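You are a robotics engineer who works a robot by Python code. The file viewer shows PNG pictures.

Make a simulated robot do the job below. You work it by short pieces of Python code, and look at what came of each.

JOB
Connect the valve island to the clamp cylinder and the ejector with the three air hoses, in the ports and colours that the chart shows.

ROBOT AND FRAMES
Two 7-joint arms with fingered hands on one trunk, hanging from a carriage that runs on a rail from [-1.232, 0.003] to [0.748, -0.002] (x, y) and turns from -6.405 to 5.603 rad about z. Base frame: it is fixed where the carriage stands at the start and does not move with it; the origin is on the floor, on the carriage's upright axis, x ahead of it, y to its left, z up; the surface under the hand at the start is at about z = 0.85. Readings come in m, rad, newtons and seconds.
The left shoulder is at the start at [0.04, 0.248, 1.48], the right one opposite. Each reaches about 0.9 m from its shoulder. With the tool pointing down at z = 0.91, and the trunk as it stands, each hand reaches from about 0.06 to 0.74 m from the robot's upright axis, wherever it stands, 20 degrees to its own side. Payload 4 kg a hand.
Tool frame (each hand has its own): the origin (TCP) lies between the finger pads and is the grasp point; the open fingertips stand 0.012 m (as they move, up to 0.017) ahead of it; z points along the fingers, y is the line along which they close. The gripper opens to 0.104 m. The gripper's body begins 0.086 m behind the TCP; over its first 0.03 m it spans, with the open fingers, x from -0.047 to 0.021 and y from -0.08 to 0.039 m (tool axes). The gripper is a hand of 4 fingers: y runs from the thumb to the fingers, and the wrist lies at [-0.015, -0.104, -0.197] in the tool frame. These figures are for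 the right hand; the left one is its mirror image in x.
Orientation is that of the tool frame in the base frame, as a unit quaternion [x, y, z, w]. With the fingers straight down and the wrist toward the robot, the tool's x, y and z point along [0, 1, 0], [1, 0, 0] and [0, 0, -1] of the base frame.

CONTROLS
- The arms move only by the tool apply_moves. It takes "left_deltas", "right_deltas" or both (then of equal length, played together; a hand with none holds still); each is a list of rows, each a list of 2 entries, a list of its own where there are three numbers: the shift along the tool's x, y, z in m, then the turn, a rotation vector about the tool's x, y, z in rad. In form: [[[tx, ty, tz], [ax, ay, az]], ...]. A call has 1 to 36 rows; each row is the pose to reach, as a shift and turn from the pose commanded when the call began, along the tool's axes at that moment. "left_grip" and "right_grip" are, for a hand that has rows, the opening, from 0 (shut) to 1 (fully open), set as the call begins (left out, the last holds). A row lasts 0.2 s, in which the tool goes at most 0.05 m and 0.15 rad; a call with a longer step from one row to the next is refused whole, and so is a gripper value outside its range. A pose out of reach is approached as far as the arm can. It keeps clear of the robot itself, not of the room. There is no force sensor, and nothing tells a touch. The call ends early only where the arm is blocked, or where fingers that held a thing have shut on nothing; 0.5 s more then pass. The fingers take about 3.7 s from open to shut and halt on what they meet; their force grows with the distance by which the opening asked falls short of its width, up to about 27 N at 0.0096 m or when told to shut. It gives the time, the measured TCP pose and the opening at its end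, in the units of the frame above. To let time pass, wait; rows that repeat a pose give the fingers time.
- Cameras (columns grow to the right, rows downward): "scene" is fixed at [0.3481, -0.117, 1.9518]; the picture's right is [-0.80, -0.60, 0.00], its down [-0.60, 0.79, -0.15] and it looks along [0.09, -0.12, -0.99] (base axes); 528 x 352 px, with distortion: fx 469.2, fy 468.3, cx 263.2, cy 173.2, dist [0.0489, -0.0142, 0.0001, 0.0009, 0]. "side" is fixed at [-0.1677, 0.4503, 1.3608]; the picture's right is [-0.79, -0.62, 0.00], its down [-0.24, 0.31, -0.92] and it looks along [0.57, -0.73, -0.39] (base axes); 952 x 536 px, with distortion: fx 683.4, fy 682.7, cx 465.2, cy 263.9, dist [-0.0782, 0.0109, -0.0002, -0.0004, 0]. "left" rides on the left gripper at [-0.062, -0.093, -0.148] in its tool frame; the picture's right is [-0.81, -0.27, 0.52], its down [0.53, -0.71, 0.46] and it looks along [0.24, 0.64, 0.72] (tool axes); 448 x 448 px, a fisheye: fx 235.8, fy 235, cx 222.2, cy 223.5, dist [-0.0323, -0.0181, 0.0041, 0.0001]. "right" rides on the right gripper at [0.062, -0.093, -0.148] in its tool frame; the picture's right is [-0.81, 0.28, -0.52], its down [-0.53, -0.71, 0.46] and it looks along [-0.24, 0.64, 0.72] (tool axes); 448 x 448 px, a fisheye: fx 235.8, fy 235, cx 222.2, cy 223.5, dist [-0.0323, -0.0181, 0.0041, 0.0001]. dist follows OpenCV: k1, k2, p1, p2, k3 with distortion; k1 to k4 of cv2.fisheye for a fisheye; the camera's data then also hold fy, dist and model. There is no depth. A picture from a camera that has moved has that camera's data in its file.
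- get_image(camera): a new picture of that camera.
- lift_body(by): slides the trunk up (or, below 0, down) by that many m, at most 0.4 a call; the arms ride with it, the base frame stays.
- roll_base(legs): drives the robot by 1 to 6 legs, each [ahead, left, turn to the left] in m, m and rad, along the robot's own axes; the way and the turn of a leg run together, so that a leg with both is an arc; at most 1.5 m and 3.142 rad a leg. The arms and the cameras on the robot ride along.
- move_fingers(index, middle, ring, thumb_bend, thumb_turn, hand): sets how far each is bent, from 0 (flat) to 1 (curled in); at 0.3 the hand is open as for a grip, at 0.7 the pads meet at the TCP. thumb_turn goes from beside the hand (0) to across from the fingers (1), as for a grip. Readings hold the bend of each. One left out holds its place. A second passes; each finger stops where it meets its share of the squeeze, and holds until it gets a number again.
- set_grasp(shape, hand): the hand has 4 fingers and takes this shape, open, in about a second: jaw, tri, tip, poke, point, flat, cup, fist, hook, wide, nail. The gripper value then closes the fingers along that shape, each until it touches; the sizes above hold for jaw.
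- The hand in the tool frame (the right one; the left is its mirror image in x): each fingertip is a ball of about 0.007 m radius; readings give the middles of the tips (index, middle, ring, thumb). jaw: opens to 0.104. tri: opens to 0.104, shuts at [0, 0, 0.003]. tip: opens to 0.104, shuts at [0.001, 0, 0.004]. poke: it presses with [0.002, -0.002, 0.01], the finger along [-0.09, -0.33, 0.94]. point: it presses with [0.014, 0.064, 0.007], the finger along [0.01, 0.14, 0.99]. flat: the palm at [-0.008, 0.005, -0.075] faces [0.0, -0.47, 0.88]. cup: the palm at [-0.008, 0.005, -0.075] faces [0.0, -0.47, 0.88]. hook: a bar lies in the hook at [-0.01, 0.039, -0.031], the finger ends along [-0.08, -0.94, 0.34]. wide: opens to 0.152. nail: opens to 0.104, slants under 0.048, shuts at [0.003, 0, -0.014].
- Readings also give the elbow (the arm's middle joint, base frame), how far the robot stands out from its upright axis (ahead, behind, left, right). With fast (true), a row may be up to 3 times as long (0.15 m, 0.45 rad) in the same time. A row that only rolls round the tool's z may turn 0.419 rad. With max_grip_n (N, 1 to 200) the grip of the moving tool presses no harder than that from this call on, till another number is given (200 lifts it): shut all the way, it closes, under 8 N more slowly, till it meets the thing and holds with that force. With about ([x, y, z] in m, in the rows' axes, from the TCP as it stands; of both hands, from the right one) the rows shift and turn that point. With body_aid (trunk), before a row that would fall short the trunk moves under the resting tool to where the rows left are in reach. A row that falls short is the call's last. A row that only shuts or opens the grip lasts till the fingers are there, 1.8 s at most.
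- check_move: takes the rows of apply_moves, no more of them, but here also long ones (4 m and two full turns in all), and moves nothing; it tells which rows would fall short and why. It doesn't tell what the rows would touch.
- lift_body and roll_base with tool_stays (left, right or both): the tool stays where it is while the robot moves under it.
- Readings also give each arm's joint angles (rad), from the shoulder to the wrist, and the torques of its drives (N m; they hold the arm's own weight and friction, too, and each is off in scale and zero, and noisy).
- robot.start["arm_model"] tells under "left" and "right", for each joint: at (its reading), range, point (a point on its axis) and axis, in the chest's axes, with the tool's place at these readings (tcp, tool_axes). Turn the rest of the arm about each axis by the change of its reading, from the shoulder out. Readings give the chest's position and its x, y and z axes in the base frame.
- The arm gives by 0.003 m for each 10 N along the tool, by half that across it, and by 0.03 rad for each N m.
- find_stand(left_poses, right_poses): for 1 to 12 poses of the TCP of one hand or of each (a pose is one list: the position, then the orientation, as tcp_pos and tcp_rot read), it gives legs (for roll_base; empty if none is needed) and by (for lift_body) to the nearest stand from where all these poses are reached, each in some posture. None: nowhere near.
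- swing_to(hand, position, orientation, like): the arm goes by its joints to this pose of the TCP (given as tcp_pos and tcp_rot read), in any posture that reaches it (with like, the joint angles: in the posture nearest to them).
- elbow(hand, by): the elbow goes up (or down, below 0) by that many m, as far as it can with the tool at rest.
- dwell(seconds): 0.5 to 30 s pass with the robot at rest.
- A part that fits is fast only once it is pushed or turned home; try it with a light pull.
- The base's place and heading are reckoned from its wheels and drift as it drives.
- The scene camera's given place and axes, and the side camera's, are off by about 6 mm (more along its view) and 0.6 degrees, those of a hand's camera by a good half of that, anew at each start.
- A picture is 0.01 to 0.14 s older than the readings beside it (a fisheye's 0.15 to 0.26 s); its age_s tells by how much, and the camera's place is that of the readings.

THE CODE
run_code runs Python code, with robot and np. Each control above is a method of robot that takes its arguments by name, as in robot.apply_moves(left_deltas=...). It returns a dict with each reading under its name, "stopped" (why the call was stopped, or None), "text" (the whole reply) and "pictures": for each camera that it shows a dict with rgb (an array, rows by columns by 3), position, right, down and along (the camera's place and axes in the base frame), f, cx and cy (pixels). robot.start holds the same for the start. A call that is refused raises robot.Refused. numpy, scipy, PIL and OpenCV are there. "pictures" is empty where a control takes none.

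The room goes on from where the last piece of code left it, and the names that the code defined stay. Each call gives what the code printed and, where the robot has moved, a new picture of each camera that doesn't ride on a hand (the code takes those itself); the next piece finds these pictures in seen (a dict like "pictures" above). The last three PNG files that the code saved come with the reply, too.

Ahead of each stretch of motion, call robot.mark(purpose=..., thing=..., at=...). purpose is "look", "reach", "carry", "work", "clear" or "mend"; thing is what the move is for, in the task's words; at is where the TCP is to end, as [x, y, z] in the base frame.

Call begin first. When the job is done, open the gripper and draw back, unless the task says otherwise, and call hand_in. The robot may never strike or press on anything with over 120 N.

Request:
begin()

```text
The code runs in /workdir/runs/start0.
clock: 0.0
left_tcp_pos: [0.5315, -0.0259, 1.1501]
left_tcp_rot: [0.707, 0.707, 0.0, 0.0]
left_opening: 0.1035
left_shape: jaw
left_bend: [0.3, 0.3, 0.3, 0.3, 0.97]
left_fingertips: [[-0.0056, 0.0583, 0.004], [0.0104, 0.0593, 0.0038], [0.0284, 0.0599, -0.0008], [-0.0002, -0.0588, 0.0019]]
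left_joint angles: [0.688, 0.176, -0.972, 1.737, 0.133, -1.614, 0.983]
left_joint torques: [16.91, -3.38, 5.84, 5.47, -0.56, 0.31, -0.04]
left_elbow: [0.2598, 0.28, 1.2411]
right_tcp_pos: [0.337, -0.3728, 1.1513]
right_tcp_rot: [0.707, 0.707, 0.0, 0.0]
right_opening: 0.1037
right_shape: jaw
right_bend: [0.3, 0.3, 0.3, 0.3, 0.97]
right_fingertips: [[0.0055, 0.0575, 0.0026], [-0.0113, 0.0587, 0.004], [-0.0276, 0.0591, -0.0005], [0.0002, -0.0591, 0.0021]]
right_joint angles: [-0.716, 0.625, 0.508, 2.505, 0.667, -1.227, 0.253]
right_joint torques: [0.47, 6.48, 5.49, 5.8, 0.03, 0.73, -0.08]
right_elbow: [-0.1051, -0.4508, 1.269]
trunk travel left (down, up): [-0.602, 0.161]
robot x, y, heading: [-0.0034, 0.0003, -0.002]
stands out: [0.608, 0.172, 0.348, 0.527]
chest position: [0.001, 0.0007, 1.4788]
chest axes: [[1.0, 0.0, 0.0], [0.0, 1.0, 0.0], [0.0, 0.0, 1.0]]
at 0 s; pictures: scene, side
```

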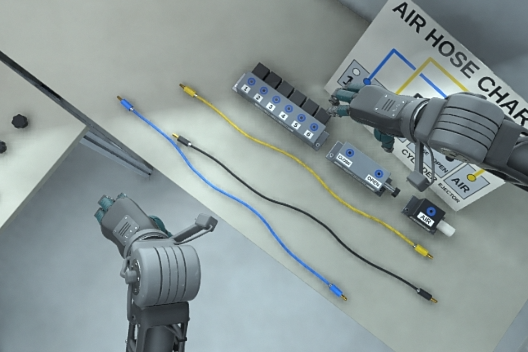

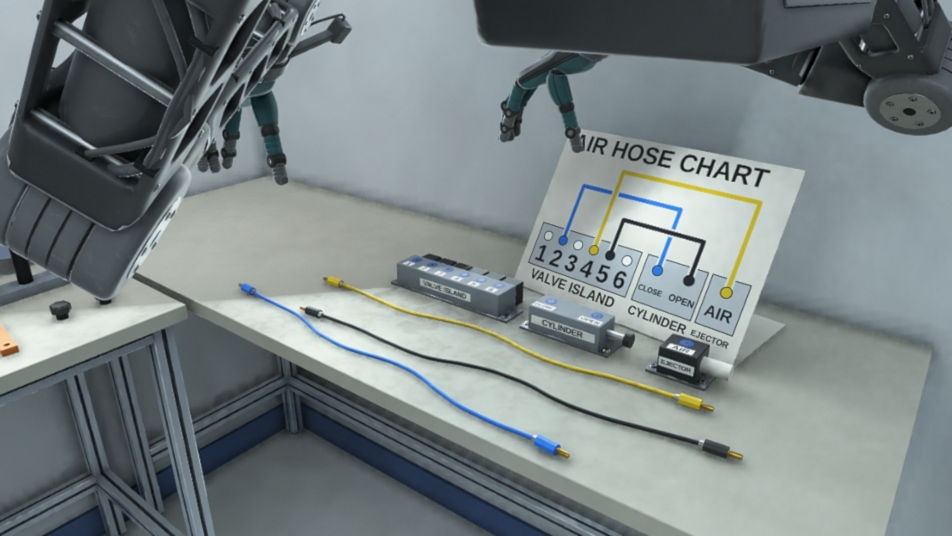

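```python
import cv2, os
from PIL import Image
print(robot.start.keys())
print(robot.start['pictures'].keys())
for k,v in robot.start['pictures'].items():
    print(k, {a:b for a,b in v.items() if a!='rgb'})
print(robot.start['arm_model'])
def save(name, rgb, crop=None, s=1):
    im=rgb
    if crop is not None:
        x0,y0,x1,y1=crop
        im=im[y0:y1,x0:x1]
    im=cv2.resize(im,None,fx=s,fy=s,interpolation=cv2.INTER_CUBIC)
    Image.fromarray(im).save(name)
P=robot.start['pictures']
save('a.png',P['scene']['rgb'],None,3)
save('b.png',P['side']['rgb'],(380,120,820,420),3)
L=robot.get_image(camera='left'); R=robot.get_image(camera='right')
print(L.keys())
print({a:b for a,b in L['pictures']['left'].items() if a!='rgb'})
save('c.png',np.hstack([L['pictures']['left']['rgb'],R['pictures']['right']['rgb']]),None,2)
```

```text
dict_keys(['stopped', 'text', 'clock', 'left_tcp_pos', 'left_tcp_rot', 'left_opening', 'left_shape', 'left_bend', 'left_fingertips', 'left_joint angles', 'left_joint torques', 'left_elbow', 'right_tcp_pos', 'right_tcp_rot', 'right_opening', 'right_shape', 'right_bend', 'right_fingertips', 'right_joint angles', 'right_joint torques', 'right_elbow', 'trunk travel left (down, up)', 'robot x, y, heading', 'stands out', 'chest position', 'chest axes', 'pictures', 'arm_model'])
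dict_keys(['scene', 'right', 'left', 'side'])
scene {'position': array([ 0.3481, -0.117 ,  1.9518]), 'right': array([-0.7982, -0.6023,  0.    ]), 'down': array([-0.5956,  0.7893, -0.1493]), 'along': array([ 0.0899, -0.1192, -0.9888]), 'f': 469.2, 'cx': 263.2, 'cy': 173.2, 'fy': 468.3, 'dist': array([ 0.0489, -0.0142,  0.0001,  0.0009,  0.    ]), 'model': 'radial', 'age_s': 0.068}
right {'position': array([ 0.2426, -0.3108,  1.299 ]), 'right': array([ 0.274 , -0.8103,  0.5179]), 'down': array([-0.7135, -0.5324, -0.4554]), 'along': array([ 0.6449, -0.2447, -0.724 ]), 'f': 235.8, 'cx': 222.2, 'cy': 223.5, 'fy': 235.0, 'dist': array([-0.0323, -0.0181,  0.0041,  0.0001]), 'model': 'fisheye', 'age_s': 0.179}
left {'position': array([ 0.44  , -0.0882,  1.2976]), 'right': array([-0.2743, -0.8103, -0.5179]), 'down': array([-0.7134,  0.5326, -0.4554]), 'along': array([ 0.6448,  0.2446, -0.7241]), 'f': 235.8, 'cx': 222.2, 'cy': 223.5, 'fy': 235.0, 'dist': array([-0.0323, -0.0181,  0.0041,  0.0001]), 'model': 'fisheye', 'age_s': 0.199}
side {'position': array([-0.1677,  0.4503,  1.3608]), 'right': array([-0.7884, -0.6152,  0.    ]), 'down': array([-0.24  ,  0.3076, -0.9208]), 'along': array([ 0.5664, -0.7259, -0.3901]), 'f': 683.4, 'cx': 465.2, 'cy': 263.9, 'fy': 682.7, 'dist': array([-0.0782,  0.0109, -0.0002, -0.0004,  0.    ]), 'model': 'radial', 'age_s': 0.062}
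{'left': {'at': [0.68679, 0.17558, -0.97197, 1.73608, 0.13282, -1.61373, 0.98227], 'range': [[-1.15192, 2.96706], [-0.40143, 2.56563], [-2.56563, 2.56563], [0.03491, 2.51327], [-2.86234, 2.86234], [-2.00713, 2.00713], [-3.00197, 3.00197]], 'point': [[0.04, 0.1765, 0.0], [0.04, 0.2483, 0.0], [0.1008, 0.2653, -0.0741], [0.2588, 0.2799, -0.2395], [0.3274, 0.1876, -0.22], [0.4272, -0.011, -0.1321], [0.4603, -0.011, -0.176]], 'axis': [[0.0, -1.0, 0.0], [0.7733, 0.0, 0.6341], [-0.6243, -0.1747, 0.7614], [-0.5763, -0.555, -0.5999], [-0.4175, 0.8309, -0.3677], [-0.6642, -0.5552, -0.5005], [-0.6016, -0.0004, 0.7988]], 'slides': [False, False, False, False, False, False, False], 'tcp': [0.5316, -0.0259, -0.3293], 'tool_axes': [[-0.0004, 1.0, 0.0002], [1.0, 0.0004, -0.0002], [-0.0002, 0.0002, -1.0]]}, 'right': {'at': [-0.71506, 0.62535, 0.50719, 2.5042, 0.66619, -1.22627, 0.25342], 'range': [[-1.15192, 2.96706], [-0.40143, 2.56563], [-2.56563, 2.56563], [0.03491, 2.51327], [-2.86234, 2.86234], [-2.00713, 2.00713], [-3.00197, 3.00197]], 'point': [[0.04, -0.1765, 0.0], [0.04, -0.2483, 0.0], [-0.0117, -0.3053, -0.0596], [-0.1065, -0.4503, -0.2096], [0.0095, -0.4442, -0.1983], [0.232, -0.3878, -0.1318], [0.2651, -0.3878, -0.1757]], 'axis': [[0.0, -1.0, 0.0], [-0.755, 0.0, 0.6557], [-0.5316, -0.5854, -0.6121], [-0.0312, -0.7086, 0.7049], [0.9309, 0.2361, 0.2786], [0.2003, -0.968, 0.151], [0.6018, 0.0, -0.7986]], 'slides': [False, False, False, False, False, False, False], 'tcp': [0.3364, -0.3728, -0.329], 'tool_axes': [[-0.0001, 1.0, -0.0001], [1.0, 0.0001, 0.0], [0.0, -0.0001, -1.0]]}}
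dict_keys(['stopped', 'text', 'taken', 'pictures'])
{'position': array([ 0.44  , -0.0882,  1.2976]), 'right': array([-0.2743, -0.8103, -0.5179]), 'down': array([-0.7134,  0.5326, -0.4554]), 'along': array([ 0.6448,  0.2446, -0.7241]), 'f': 235.8, 'cx': 222.2, 'cy': 223.5, 'fy': 235.0, 'dist': array([-0.0323, -0.0181,  0.0041,  0.0001]), 'model': 'fisheye', 'age_s': 0.199}
at 0 s; pictures: a.png, b.png, c.png
```

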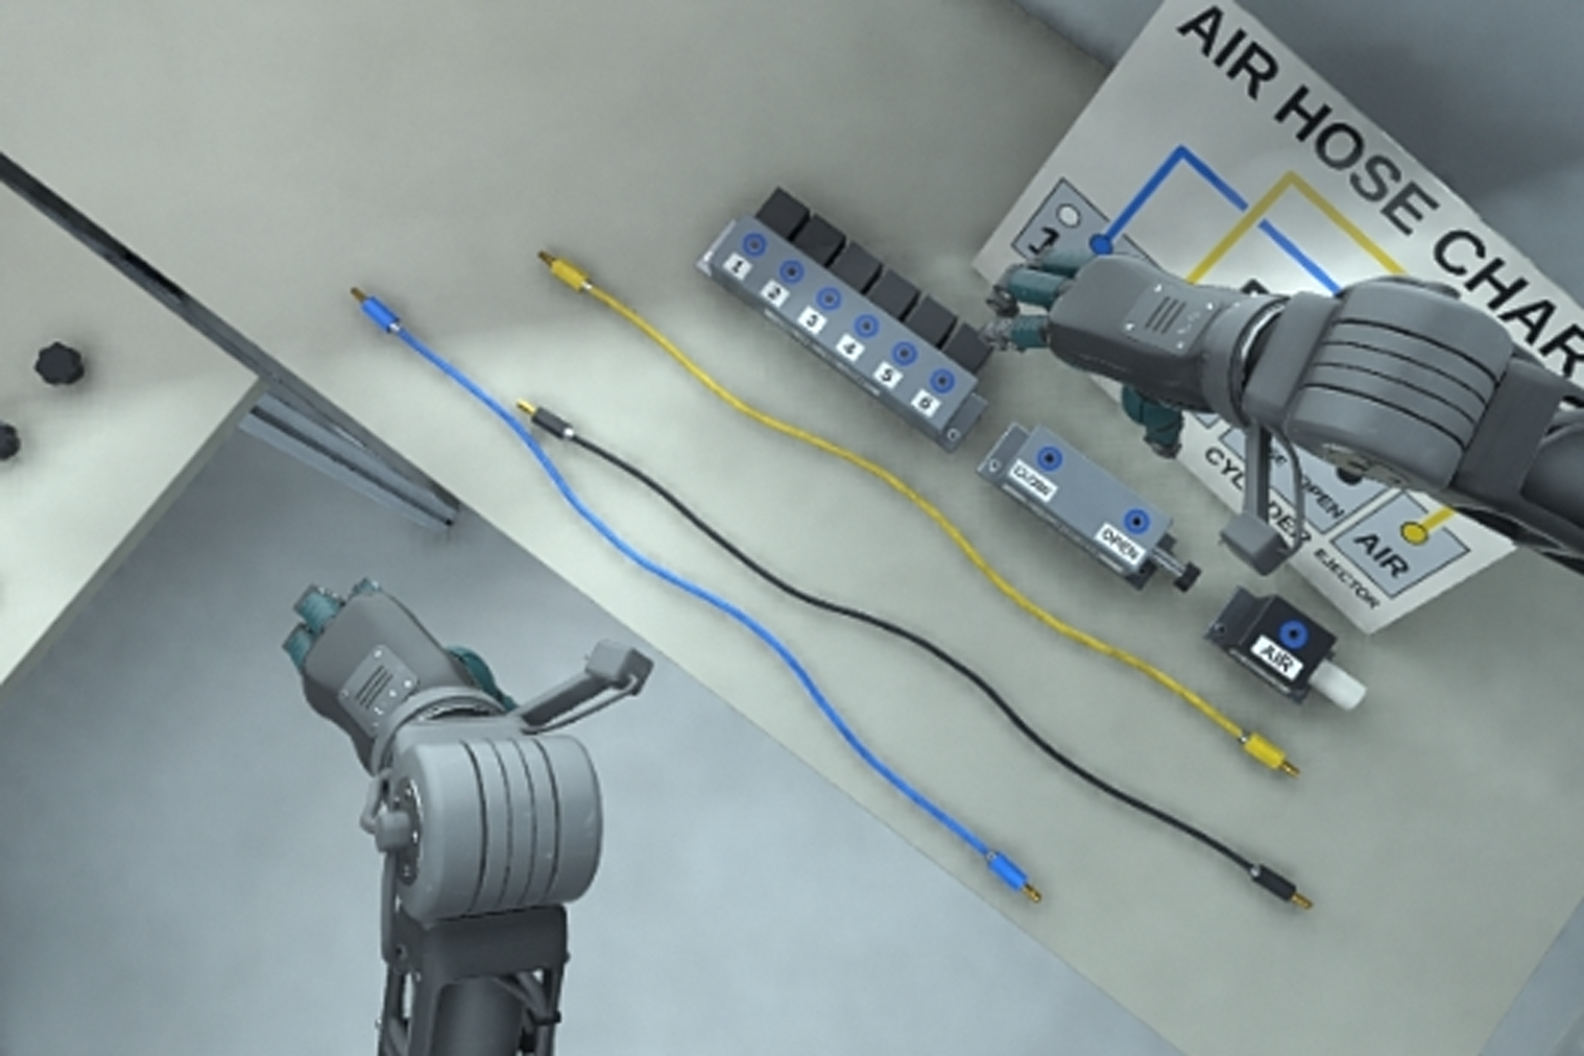

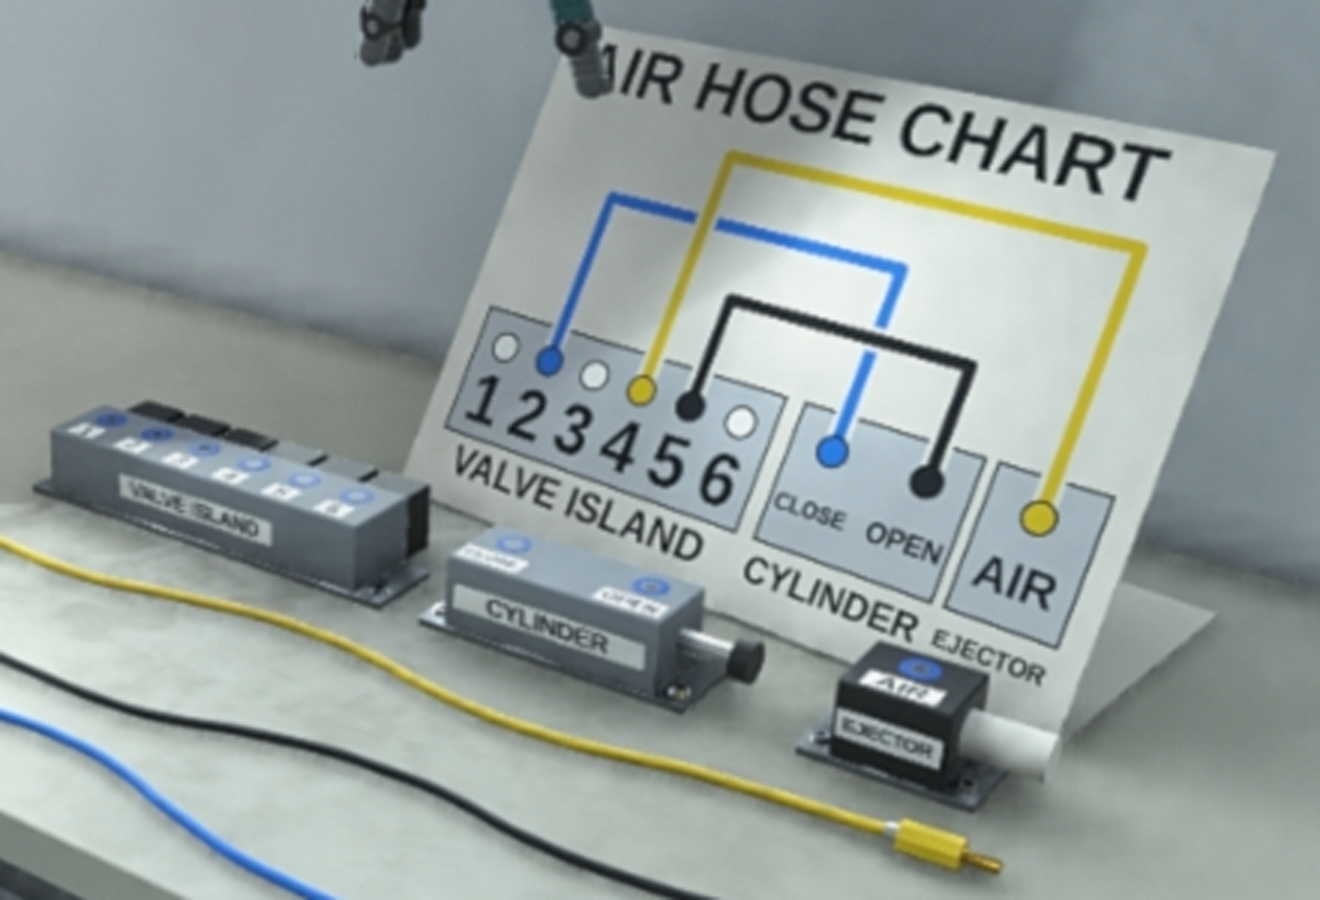

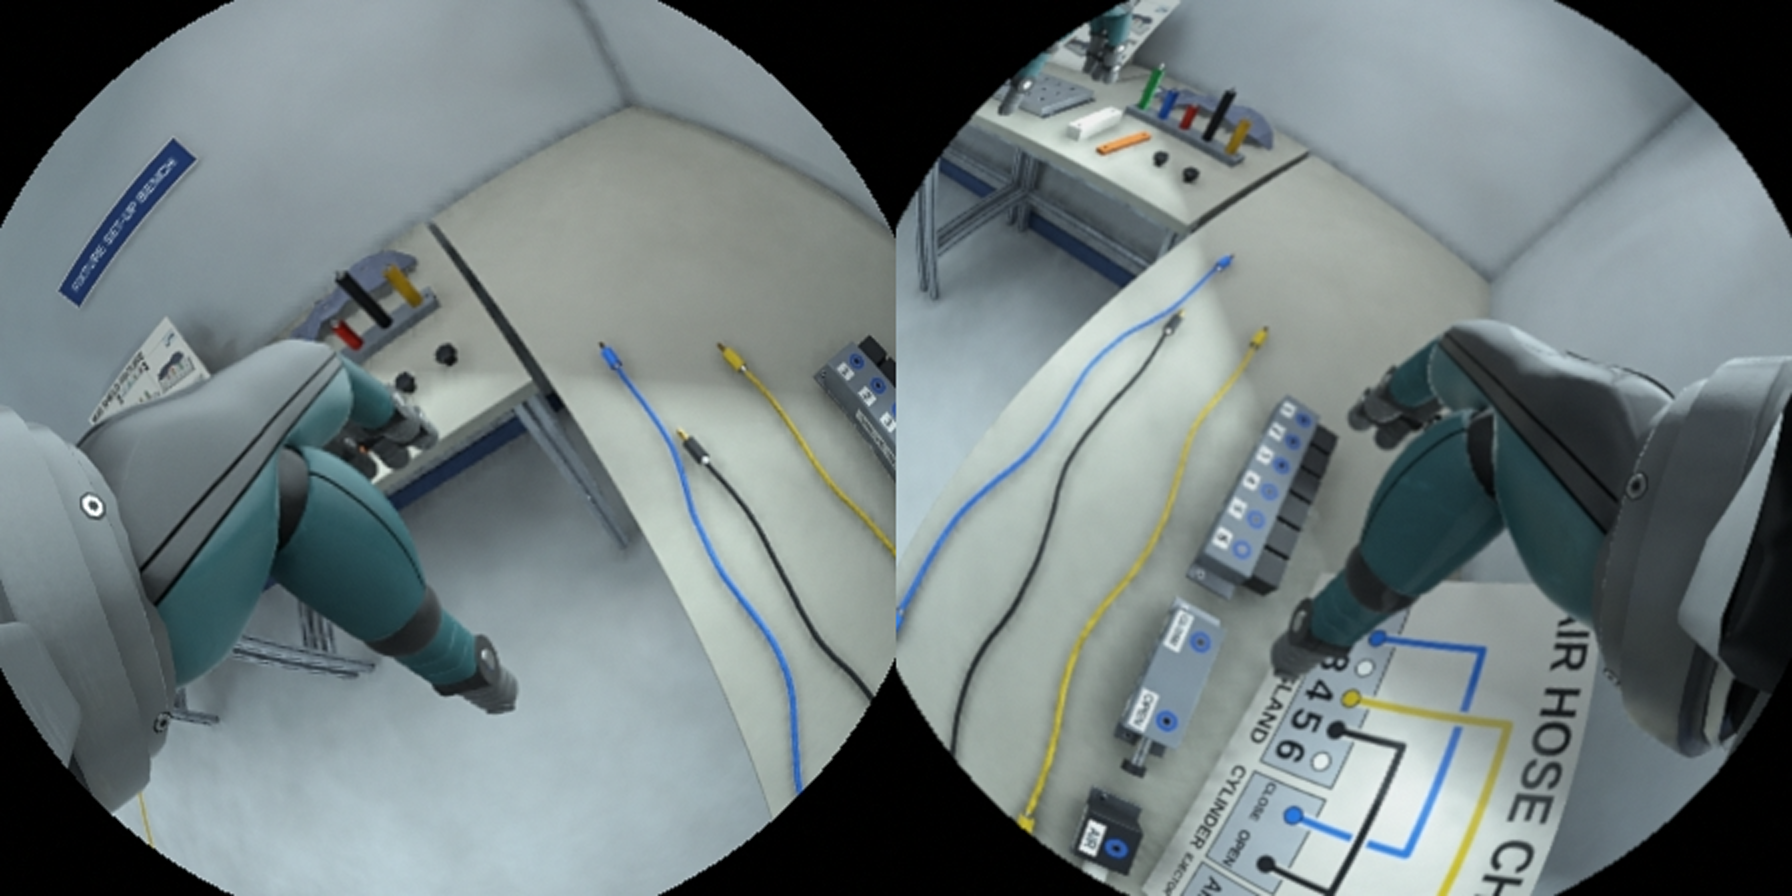

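```python
from scipy.spatial.transform import Rotation as Rot
from scipy.optimize import least_squares
def Kmat(c): return np.array([[c['f'],0,c['cx']],[0,c['fy'],c['cy']],[0,0,1.]])
def Rcam(c):
    M=np.array([c['right'],c['down'],c['along']]).T
    u,s,vt=np.linalg.svd(M); return u@vt
def ray(c,uv):
    p=np.array(uv,float).reshape(-1,1,2)
    if c['model']=='fisheye':
        q=cv2.fisheye.undistortPoints(p,Kmat(c),np.array(c['dist']).reshape(4,1))
    else:
        q=cv2.undistortPoints(p,Kmat(c),np.array(c['dist']))
    q=q.reshape(-1,2); d=np.c_[q,np.ones(len(q))]@Rcam(c).T
    d/=np.linalg.norm(d,axis=1)[:,None]
    return d if np.ndim(uv)>1 else d[0]
def proj(c,X):
    X2=np.atleast_2d(np.array(X,float))
    q=(X2-c['position'])@Rcam(c)
    if c['model']=='fisheye':
        r=np.hypot(q[:,0],q[:,1]); th=np.arctan2(r,q[:,2]); k=c['dist']
        td=th*(1+k[0]*th**2+k[1]*th**4+k[2]*th**6+k[3]*th**8)
        uv=np.c_[c['f']*td*q[:,0]/r+c['cx'],c['fy']*td*q[:,1]/r+c['cy']]
    else:
        uv=cv2.projectPoints(q,np.zeros(3),np.zeros(3),Kmat(c),np.array(c['dist']))[0].reshape(-1,2)
    return uv if np.ndim(X)>1 else uv[0]
def onz(c,uv,z):
    d=ray(c,uv); return c['position']+d*(z-c['position'][2])/d[2]
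def tri(obs):
    A=np.zeros((3,3)); b=np.zeros(3)
    for c,uv in obs:
        d=ray(c,uv); M=np.eye(3)-np.outer(d,d); A+=M; b+=M@c['position']
    X=np.linalg.solve(A,b)
    return X,[np.round(proj(c,X)-uv,1) for c,uv in obs]
def zoom(rgb,cx,cy,h,s,w=None,step=10):
    w=w or h
    x0=int(round(cx-w)); y0=int(round(cy-h))
    M=np.array([[s,0,-x0*s+ (s-1)/2],[0,s,-y0*s+(s-1)/2]],float)
    im=cv2.warpAffine(rgb,M,(2*w*s,2*h*s),flags=cv2.INTER_CUBIC)
    im=np.ascontiguousarray(im)
    for x in range((x0//step+1)*step,x0+2*w,step):
        X=int((x-x0)*s+(s-1)/2); cv2.line(im,(X,0),(X,8),(255,0,0),1); cv2.putText(im,str(x),(X-12,20),0,0.4,(255,0,0),1)
        for y in range((y0//step+1)*step,y0+2*h,step):
            Y=int((y-y0)*s+(s-1)/2); cv2.circle(im,(X,Y),1,(255,0,0),-1)
    for y in range((y0//step+1)*step,y0+2*h,step):
        Y=int((y-y0)*s+(s-1)/2); cv2.line(im,(0,Y),(8,Y),(255,0,0),1); cv2.putText(im,str(y),(10,Y+4),0,0.4,(255,0,0),1)
    return im
def avg(cam,n=6):
    ims=[robot.get_image(camera=cam)['pictures'][cam] for i in range(n)]
    c=dict(ims[-1]); c['rgb']=np.mean([i['rgb'].astype(float) for i in ims],axis=0).round().astype(np.uint8); 
    return c
S0={k:avg(k) for k in ['scene','side','left','right']}
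print(np.abs(S0['scene']['rgb'].astype(int)-P['scene']['rgb']).mean())
sc=S0['scene']; sd=S0['side']
pts=[(125,103),(188,91),(182,140),(338,292),(423,251),(427,295)]
Image.fromarray(np.vstack([np.hstack([zoom(sc['rgb'],x,y,20,12) for x,y in pts[:3]]),np.hstack([zoom(sc['rgb'],x,y,20,12) for x,y in pts[3:]])])).save('a.png')
pts2=[(247,289),(333,282),(312,312),(550,447),(695,403),(720,450)]
Image.fromarray(np.vstack([np.hstack([zoom(sd['rgb'],x,y,30,8) for x,y in pts2[:3]]),np.hstack([zoom(sd['rgb'],x,y,30,8) for x,y in pts2[3:]])])).save('b.png')
for a,b in zip(pts,pts2): print(tri([(sc,a),(sd,b)]))
print(robot.get_image(camera='scene')['text'])
```

```text
0.6408958189853077
(array([ 0.8245765 , -0.18445115,  0.84053751]), [array([-1. ,  0.2]), array([1.4, 0.1])])
(array([ 0.72150744, -0.30031148,  0.84207008]), [array([-1.4,  0.2]), array([1.8, 0. ])])
(array([ 0.65646277, -0.19508657,  0.84288042]), [array([-1.3,  0.2]), array([1.9, 0.1])])
(array([ 0.1514966 , -0.13042914,  0.84893366]), [array([-2.4, -0.1]), array([ 4.5, -0.5])])
(array([ 0.04901012, -0.32468773,  0.84776941]), [array([-1.9, -0.3]), array([ 3.2, -0.6])])
(array([-0.01197588, -0.24791425,  0.84830971]), [array([-2.3, -0.4]), array([ 4.2, -0.7])])
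taken
at 0 s; pictures: a.png, b.png
```

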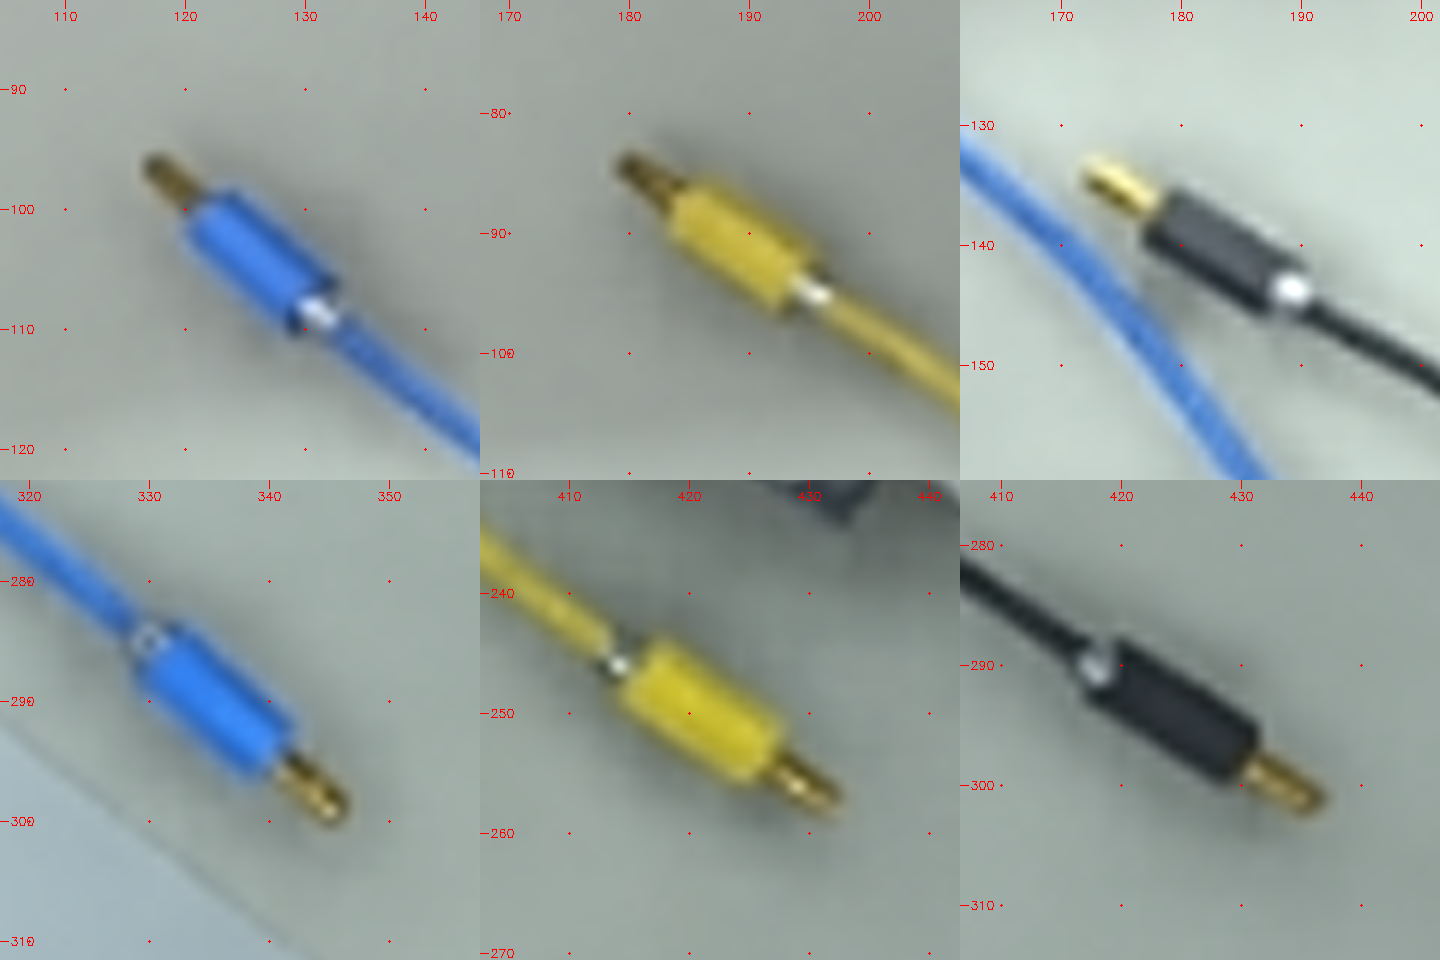

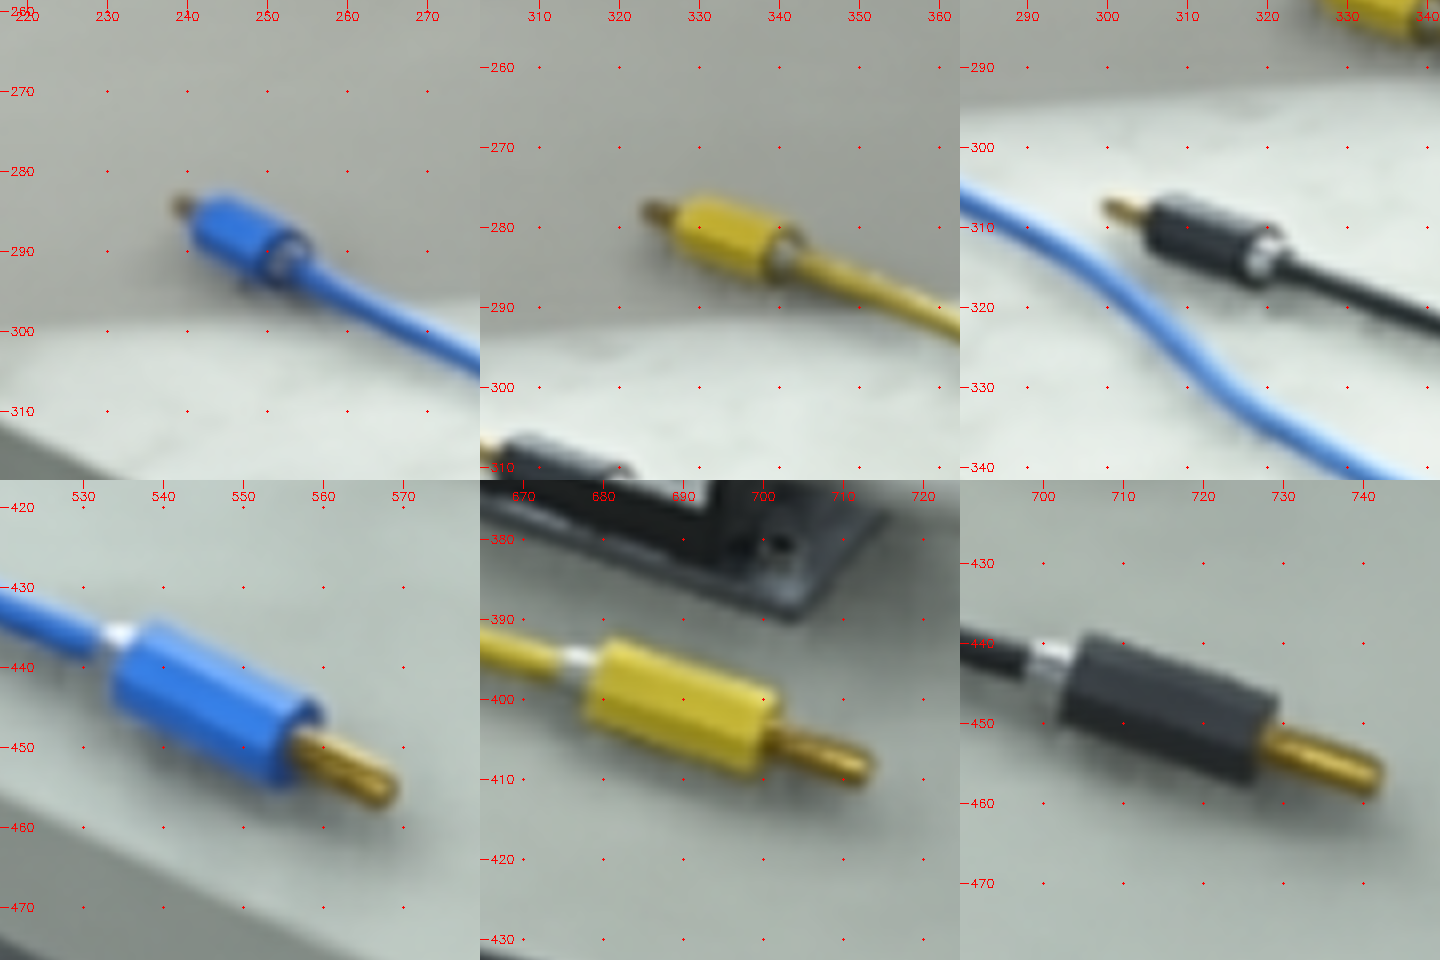

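```python
Image.fromarray(zoom(sc['rgb'],345,145,95,6,w=125)).save('a.png')
Image.fromarray(zoom(sd['rgb'],565,320,80,5,w=185)).save('b.png')
Image.fromarray(zoom(S0['right']['rgb'],130,280,165,4,w=135)).save('c.png')
```

```text
at 0 s; pictures: a.png, b.png, c.png
```

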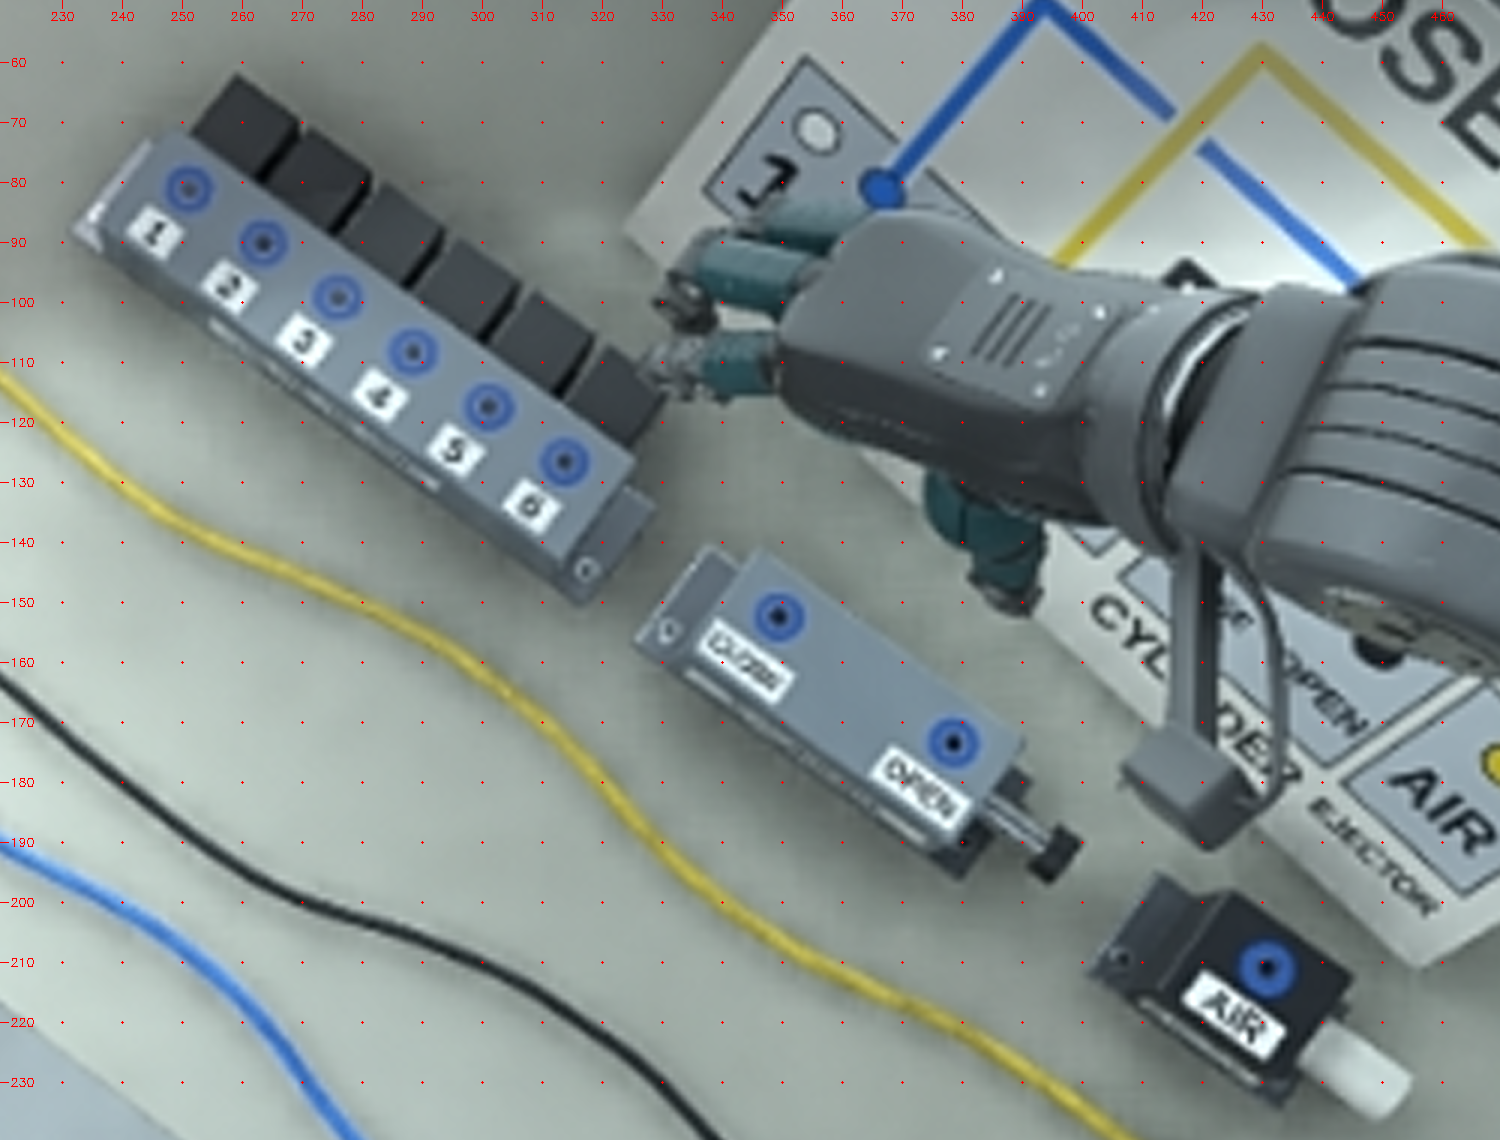

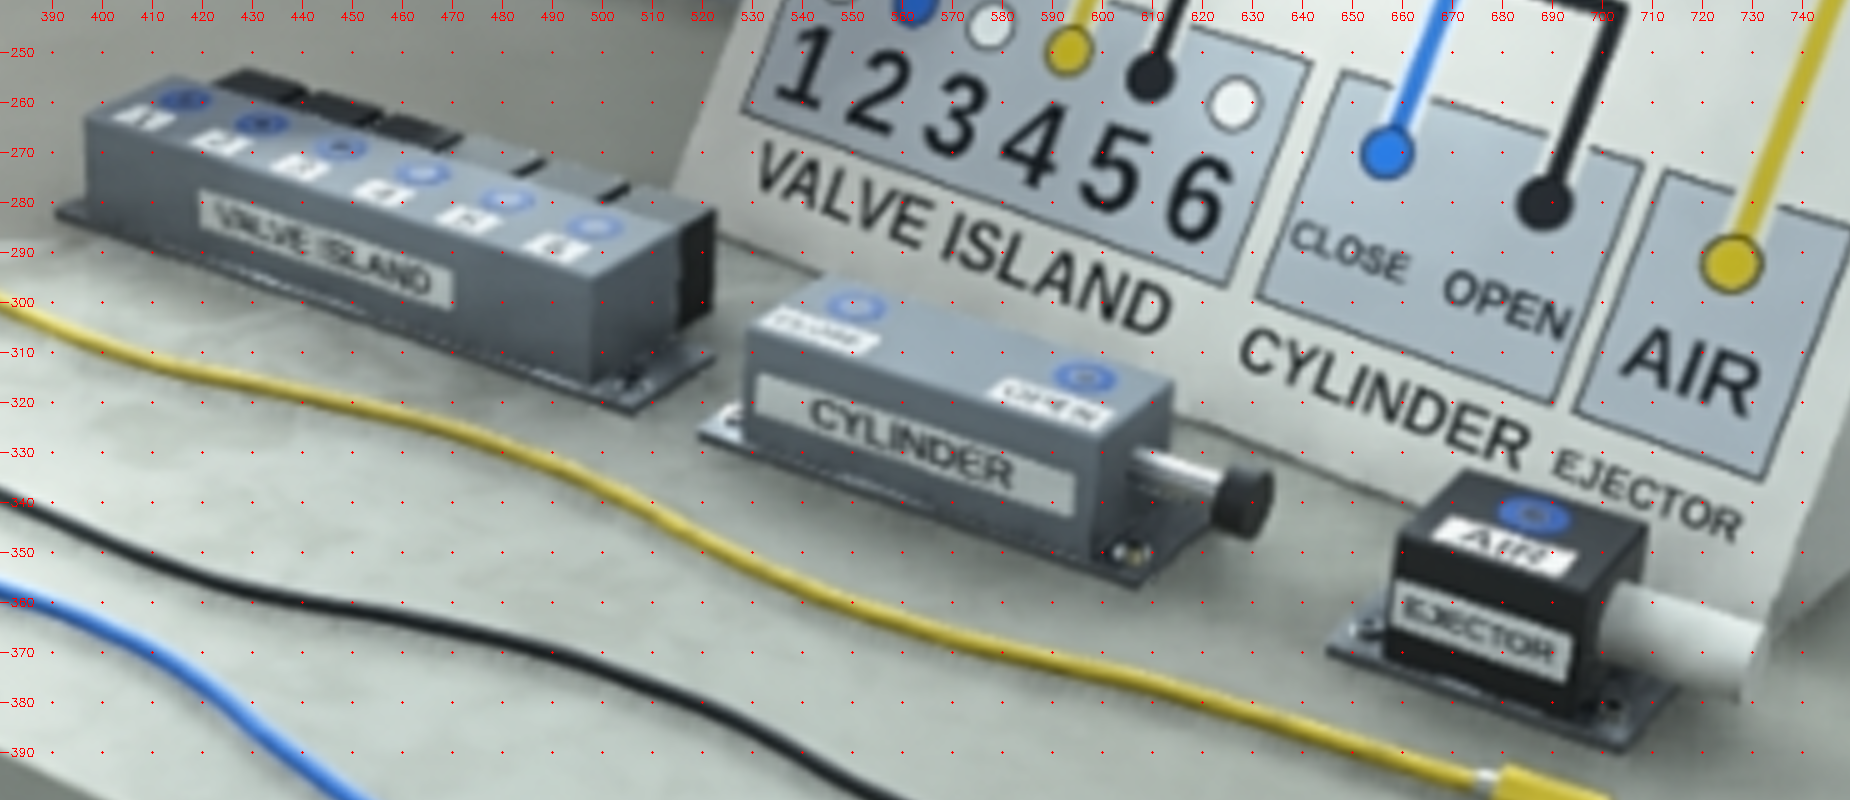

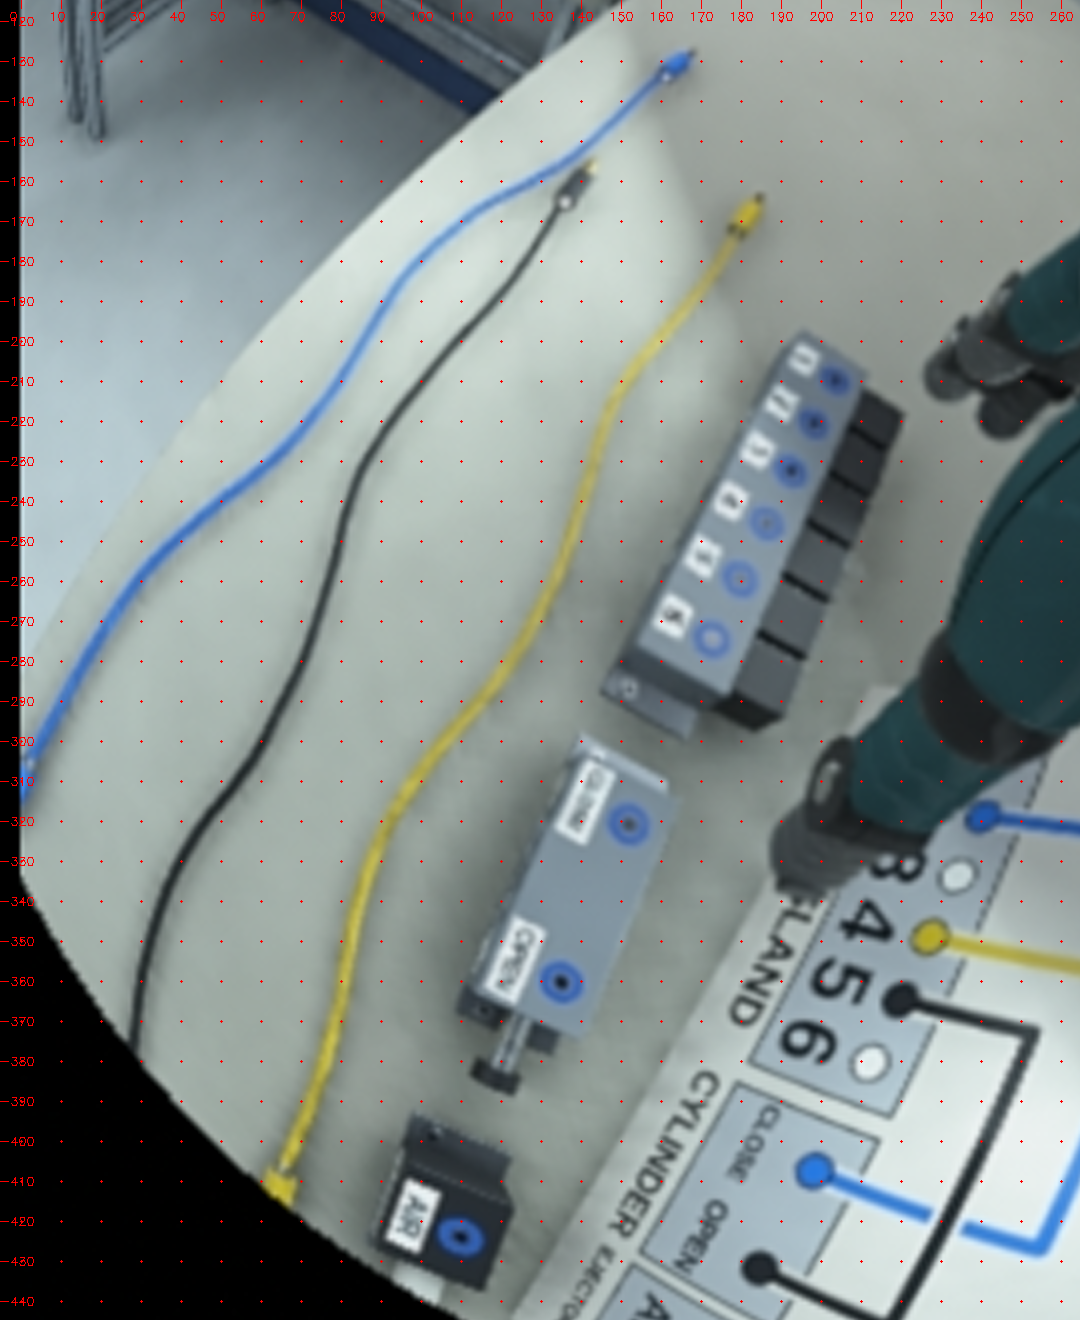

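```python
def bluecen(rgb,uv,r=7,it=3):
    f=rgb.astype(float); b=f[...,2]-0.5*(f[...,0]+f[...,1])
    u,v=uv; H,W=b.shape; yy,xx=np.mgrid[0:H,0:W]
    for i in range(it):
        d=np.hypot(xx-u,yy-v); m=d<r
        bg=np.percentile(b[(d>r-1.5)&(d<r)],70); mx=b[m].max()
        w=np.clip((b-bg)/(mx-bg)-0.2,0,0.5)*m
        u=(w*xx).sum()/w.sum(); v=(w*yy).sum()/w.sum()
    return np.array([u,v])
names=['1','2','3','4','5','6','CLOSE','OPEN','AIR']
g={'scene':[(251,81),(263.5,90),(276,99),(288.5,108),(301,117.3),(313.5,126.5),(349.3,152.3),(378.5,173.5),(430.7,211)],
'side':[(416.3,259.4),(431.8,264.3),(447.6,269.2),(464,274.3),(481,279.6),(498.5,285),(550.8,301),(596.4,315),(686,342.5)],
'right':[(203.4,209.6),(198,220.4),(192.4,232.3),(186.2,245.5),(179.6,259.4),(172.5,274.4),(151.8,320.7),(135,360),(109.7,424)]}
OBS={}
for k in g:
    for n,uv in zip(names,g[k]):
        c=bluecen(S0[k]['rgb'],uv,{'scene':6.5,'side':8.5 if n not in('AIR','OPEN') else 10,'right':6.5 if n in '123' else 8}[k]); print(k,n,np.round(c,2),np.round(c-uv,2))
        OBS.setdefault(n,[]).append((k,S0[k],c))
Image.fromarray(zoom(S0['left']['rgb'],360,200,50,9,w=90)).save('a.png')
Image.fromarray(zoom(S0['right']['rgb'],160,150,30,14,w=40)).save('b.png')
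Image.fromarray(zoom(S0['side']['rgb'],390,120,80,4,w=220)).save('c.png')
for n in names: print(n,tri([(c,uv) for k,c,uv in OBS[n]]))
```

```text
scene 1 [251.02  81.06] [0.02 0.06]
scene 2 [263.49  90.13] [-0.01  0.13]
scene 3 [275.79  99.22] [-0.21  0.22]
scene 4 [288.37 108.27] [-0.13  0.27]
scene 5 [301.03 117.46] [0.03 0.16]
scene 6 [313.67 126.62] [0.17 0.12]
scene CLOSE [349.42 152.47] [0.12 0.17]
scene OPEN [378.44 173.33] [-0.06 -0.17]
scene AIR [430.69 211.06] [-0.01  0.06]
side 1 [416.52 259.62] [0.22 0.22]
side 2 [432.   264.28] [ 0.2  -0.02]
side 3 [447.78 269.35] [0.18 0.15]
side 4 [464.26 274.4 ] [0.26 0.1 ]
side 5 [481.04 279.56] [ 0.04 -0.04]
side 6 [498.51 284.86] [ 0.01 -0.14]
side CLOSE [550.9  300.98] [ 0.1  -0.02]
side OPEN [596.62 315.02] [0.22 0.02]
side AIR [686.31 342.64] [0.31 0.14]
right 1 [203.32 209.72] [-0.08  0.12]
right 2 [197.89 220.43] [-0.11  0.03]
right 3 [192.06 232.33] [-0.34  0.03]
right 4 [186.09 245.49] [-0.11 -0.01]
right 5 [179.52 259.37] [-0.08 -0.03]
right 6 [172.54 274.41] [0.04 0.01]
right CLOSE [151.65 320.67] [-0.15 -0.03]
right OPEN [134.82 360.11] [-0.18  0.11]
right AIR [109.65 423.69] [-0.05 -0.31]
1 (array([ 0.60393096, -0.39681608,  0.88956535]), [array([-3. ,  1.2]), array([ 0.5, -2.3]), array([0.4, 2.9])])
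2 (array([ 0.56717365, -0.39650385,  0.89009484]), [array([-3.1,  1.2]), array([ 0.3, -2.3]), array([0.5, 3.2])])
3 (array([ 0.53104973, -0.39643541,  0.88966167]), [array([-3.1,  1.1]), array([ 0.3, -2.2]), array([0.6, 3.3])])
4 (array([ 0.49473367, -0.39688228,  0.88937555]), [array([-3.1,  1. ]), array([ 0.3, -2.1]), array([0.6, 3.4])])
5 (array([ 0.45840662, -0.39674462,  0.88954908]), [array([-3.3,  0.9]), array([ 0.4, -2. ]), array([0.6, 3.5])])
6 (array([ 0.42216082, -0.39677663,  0.88952679]), [array([-3.3,  0.9]), array([ 0.5, -1.8]), array([0.8, 3.6])])
CLOSE (array([ 0.32107307, -0.39698584,  0.88906966]), [array([-3.6,  0.7]), array([ 0.5, -1.3]), array([1.1, 3.8])])
OPEN (array([ 0.24039219, -0.39738313,  0.88852498]), [array([-3.7,  0.6]), array([ 0.5, -0.8]), array([1.5, 3.7])])
AIR (array([ 0.09850425, -0.39756974,  0.88797252]), [array([-3.8,  0.3]), array([ 0.8, -0. ]), array([2. , 3.3])])
at 0 s; pictures: a.png, b.png, c.png
```

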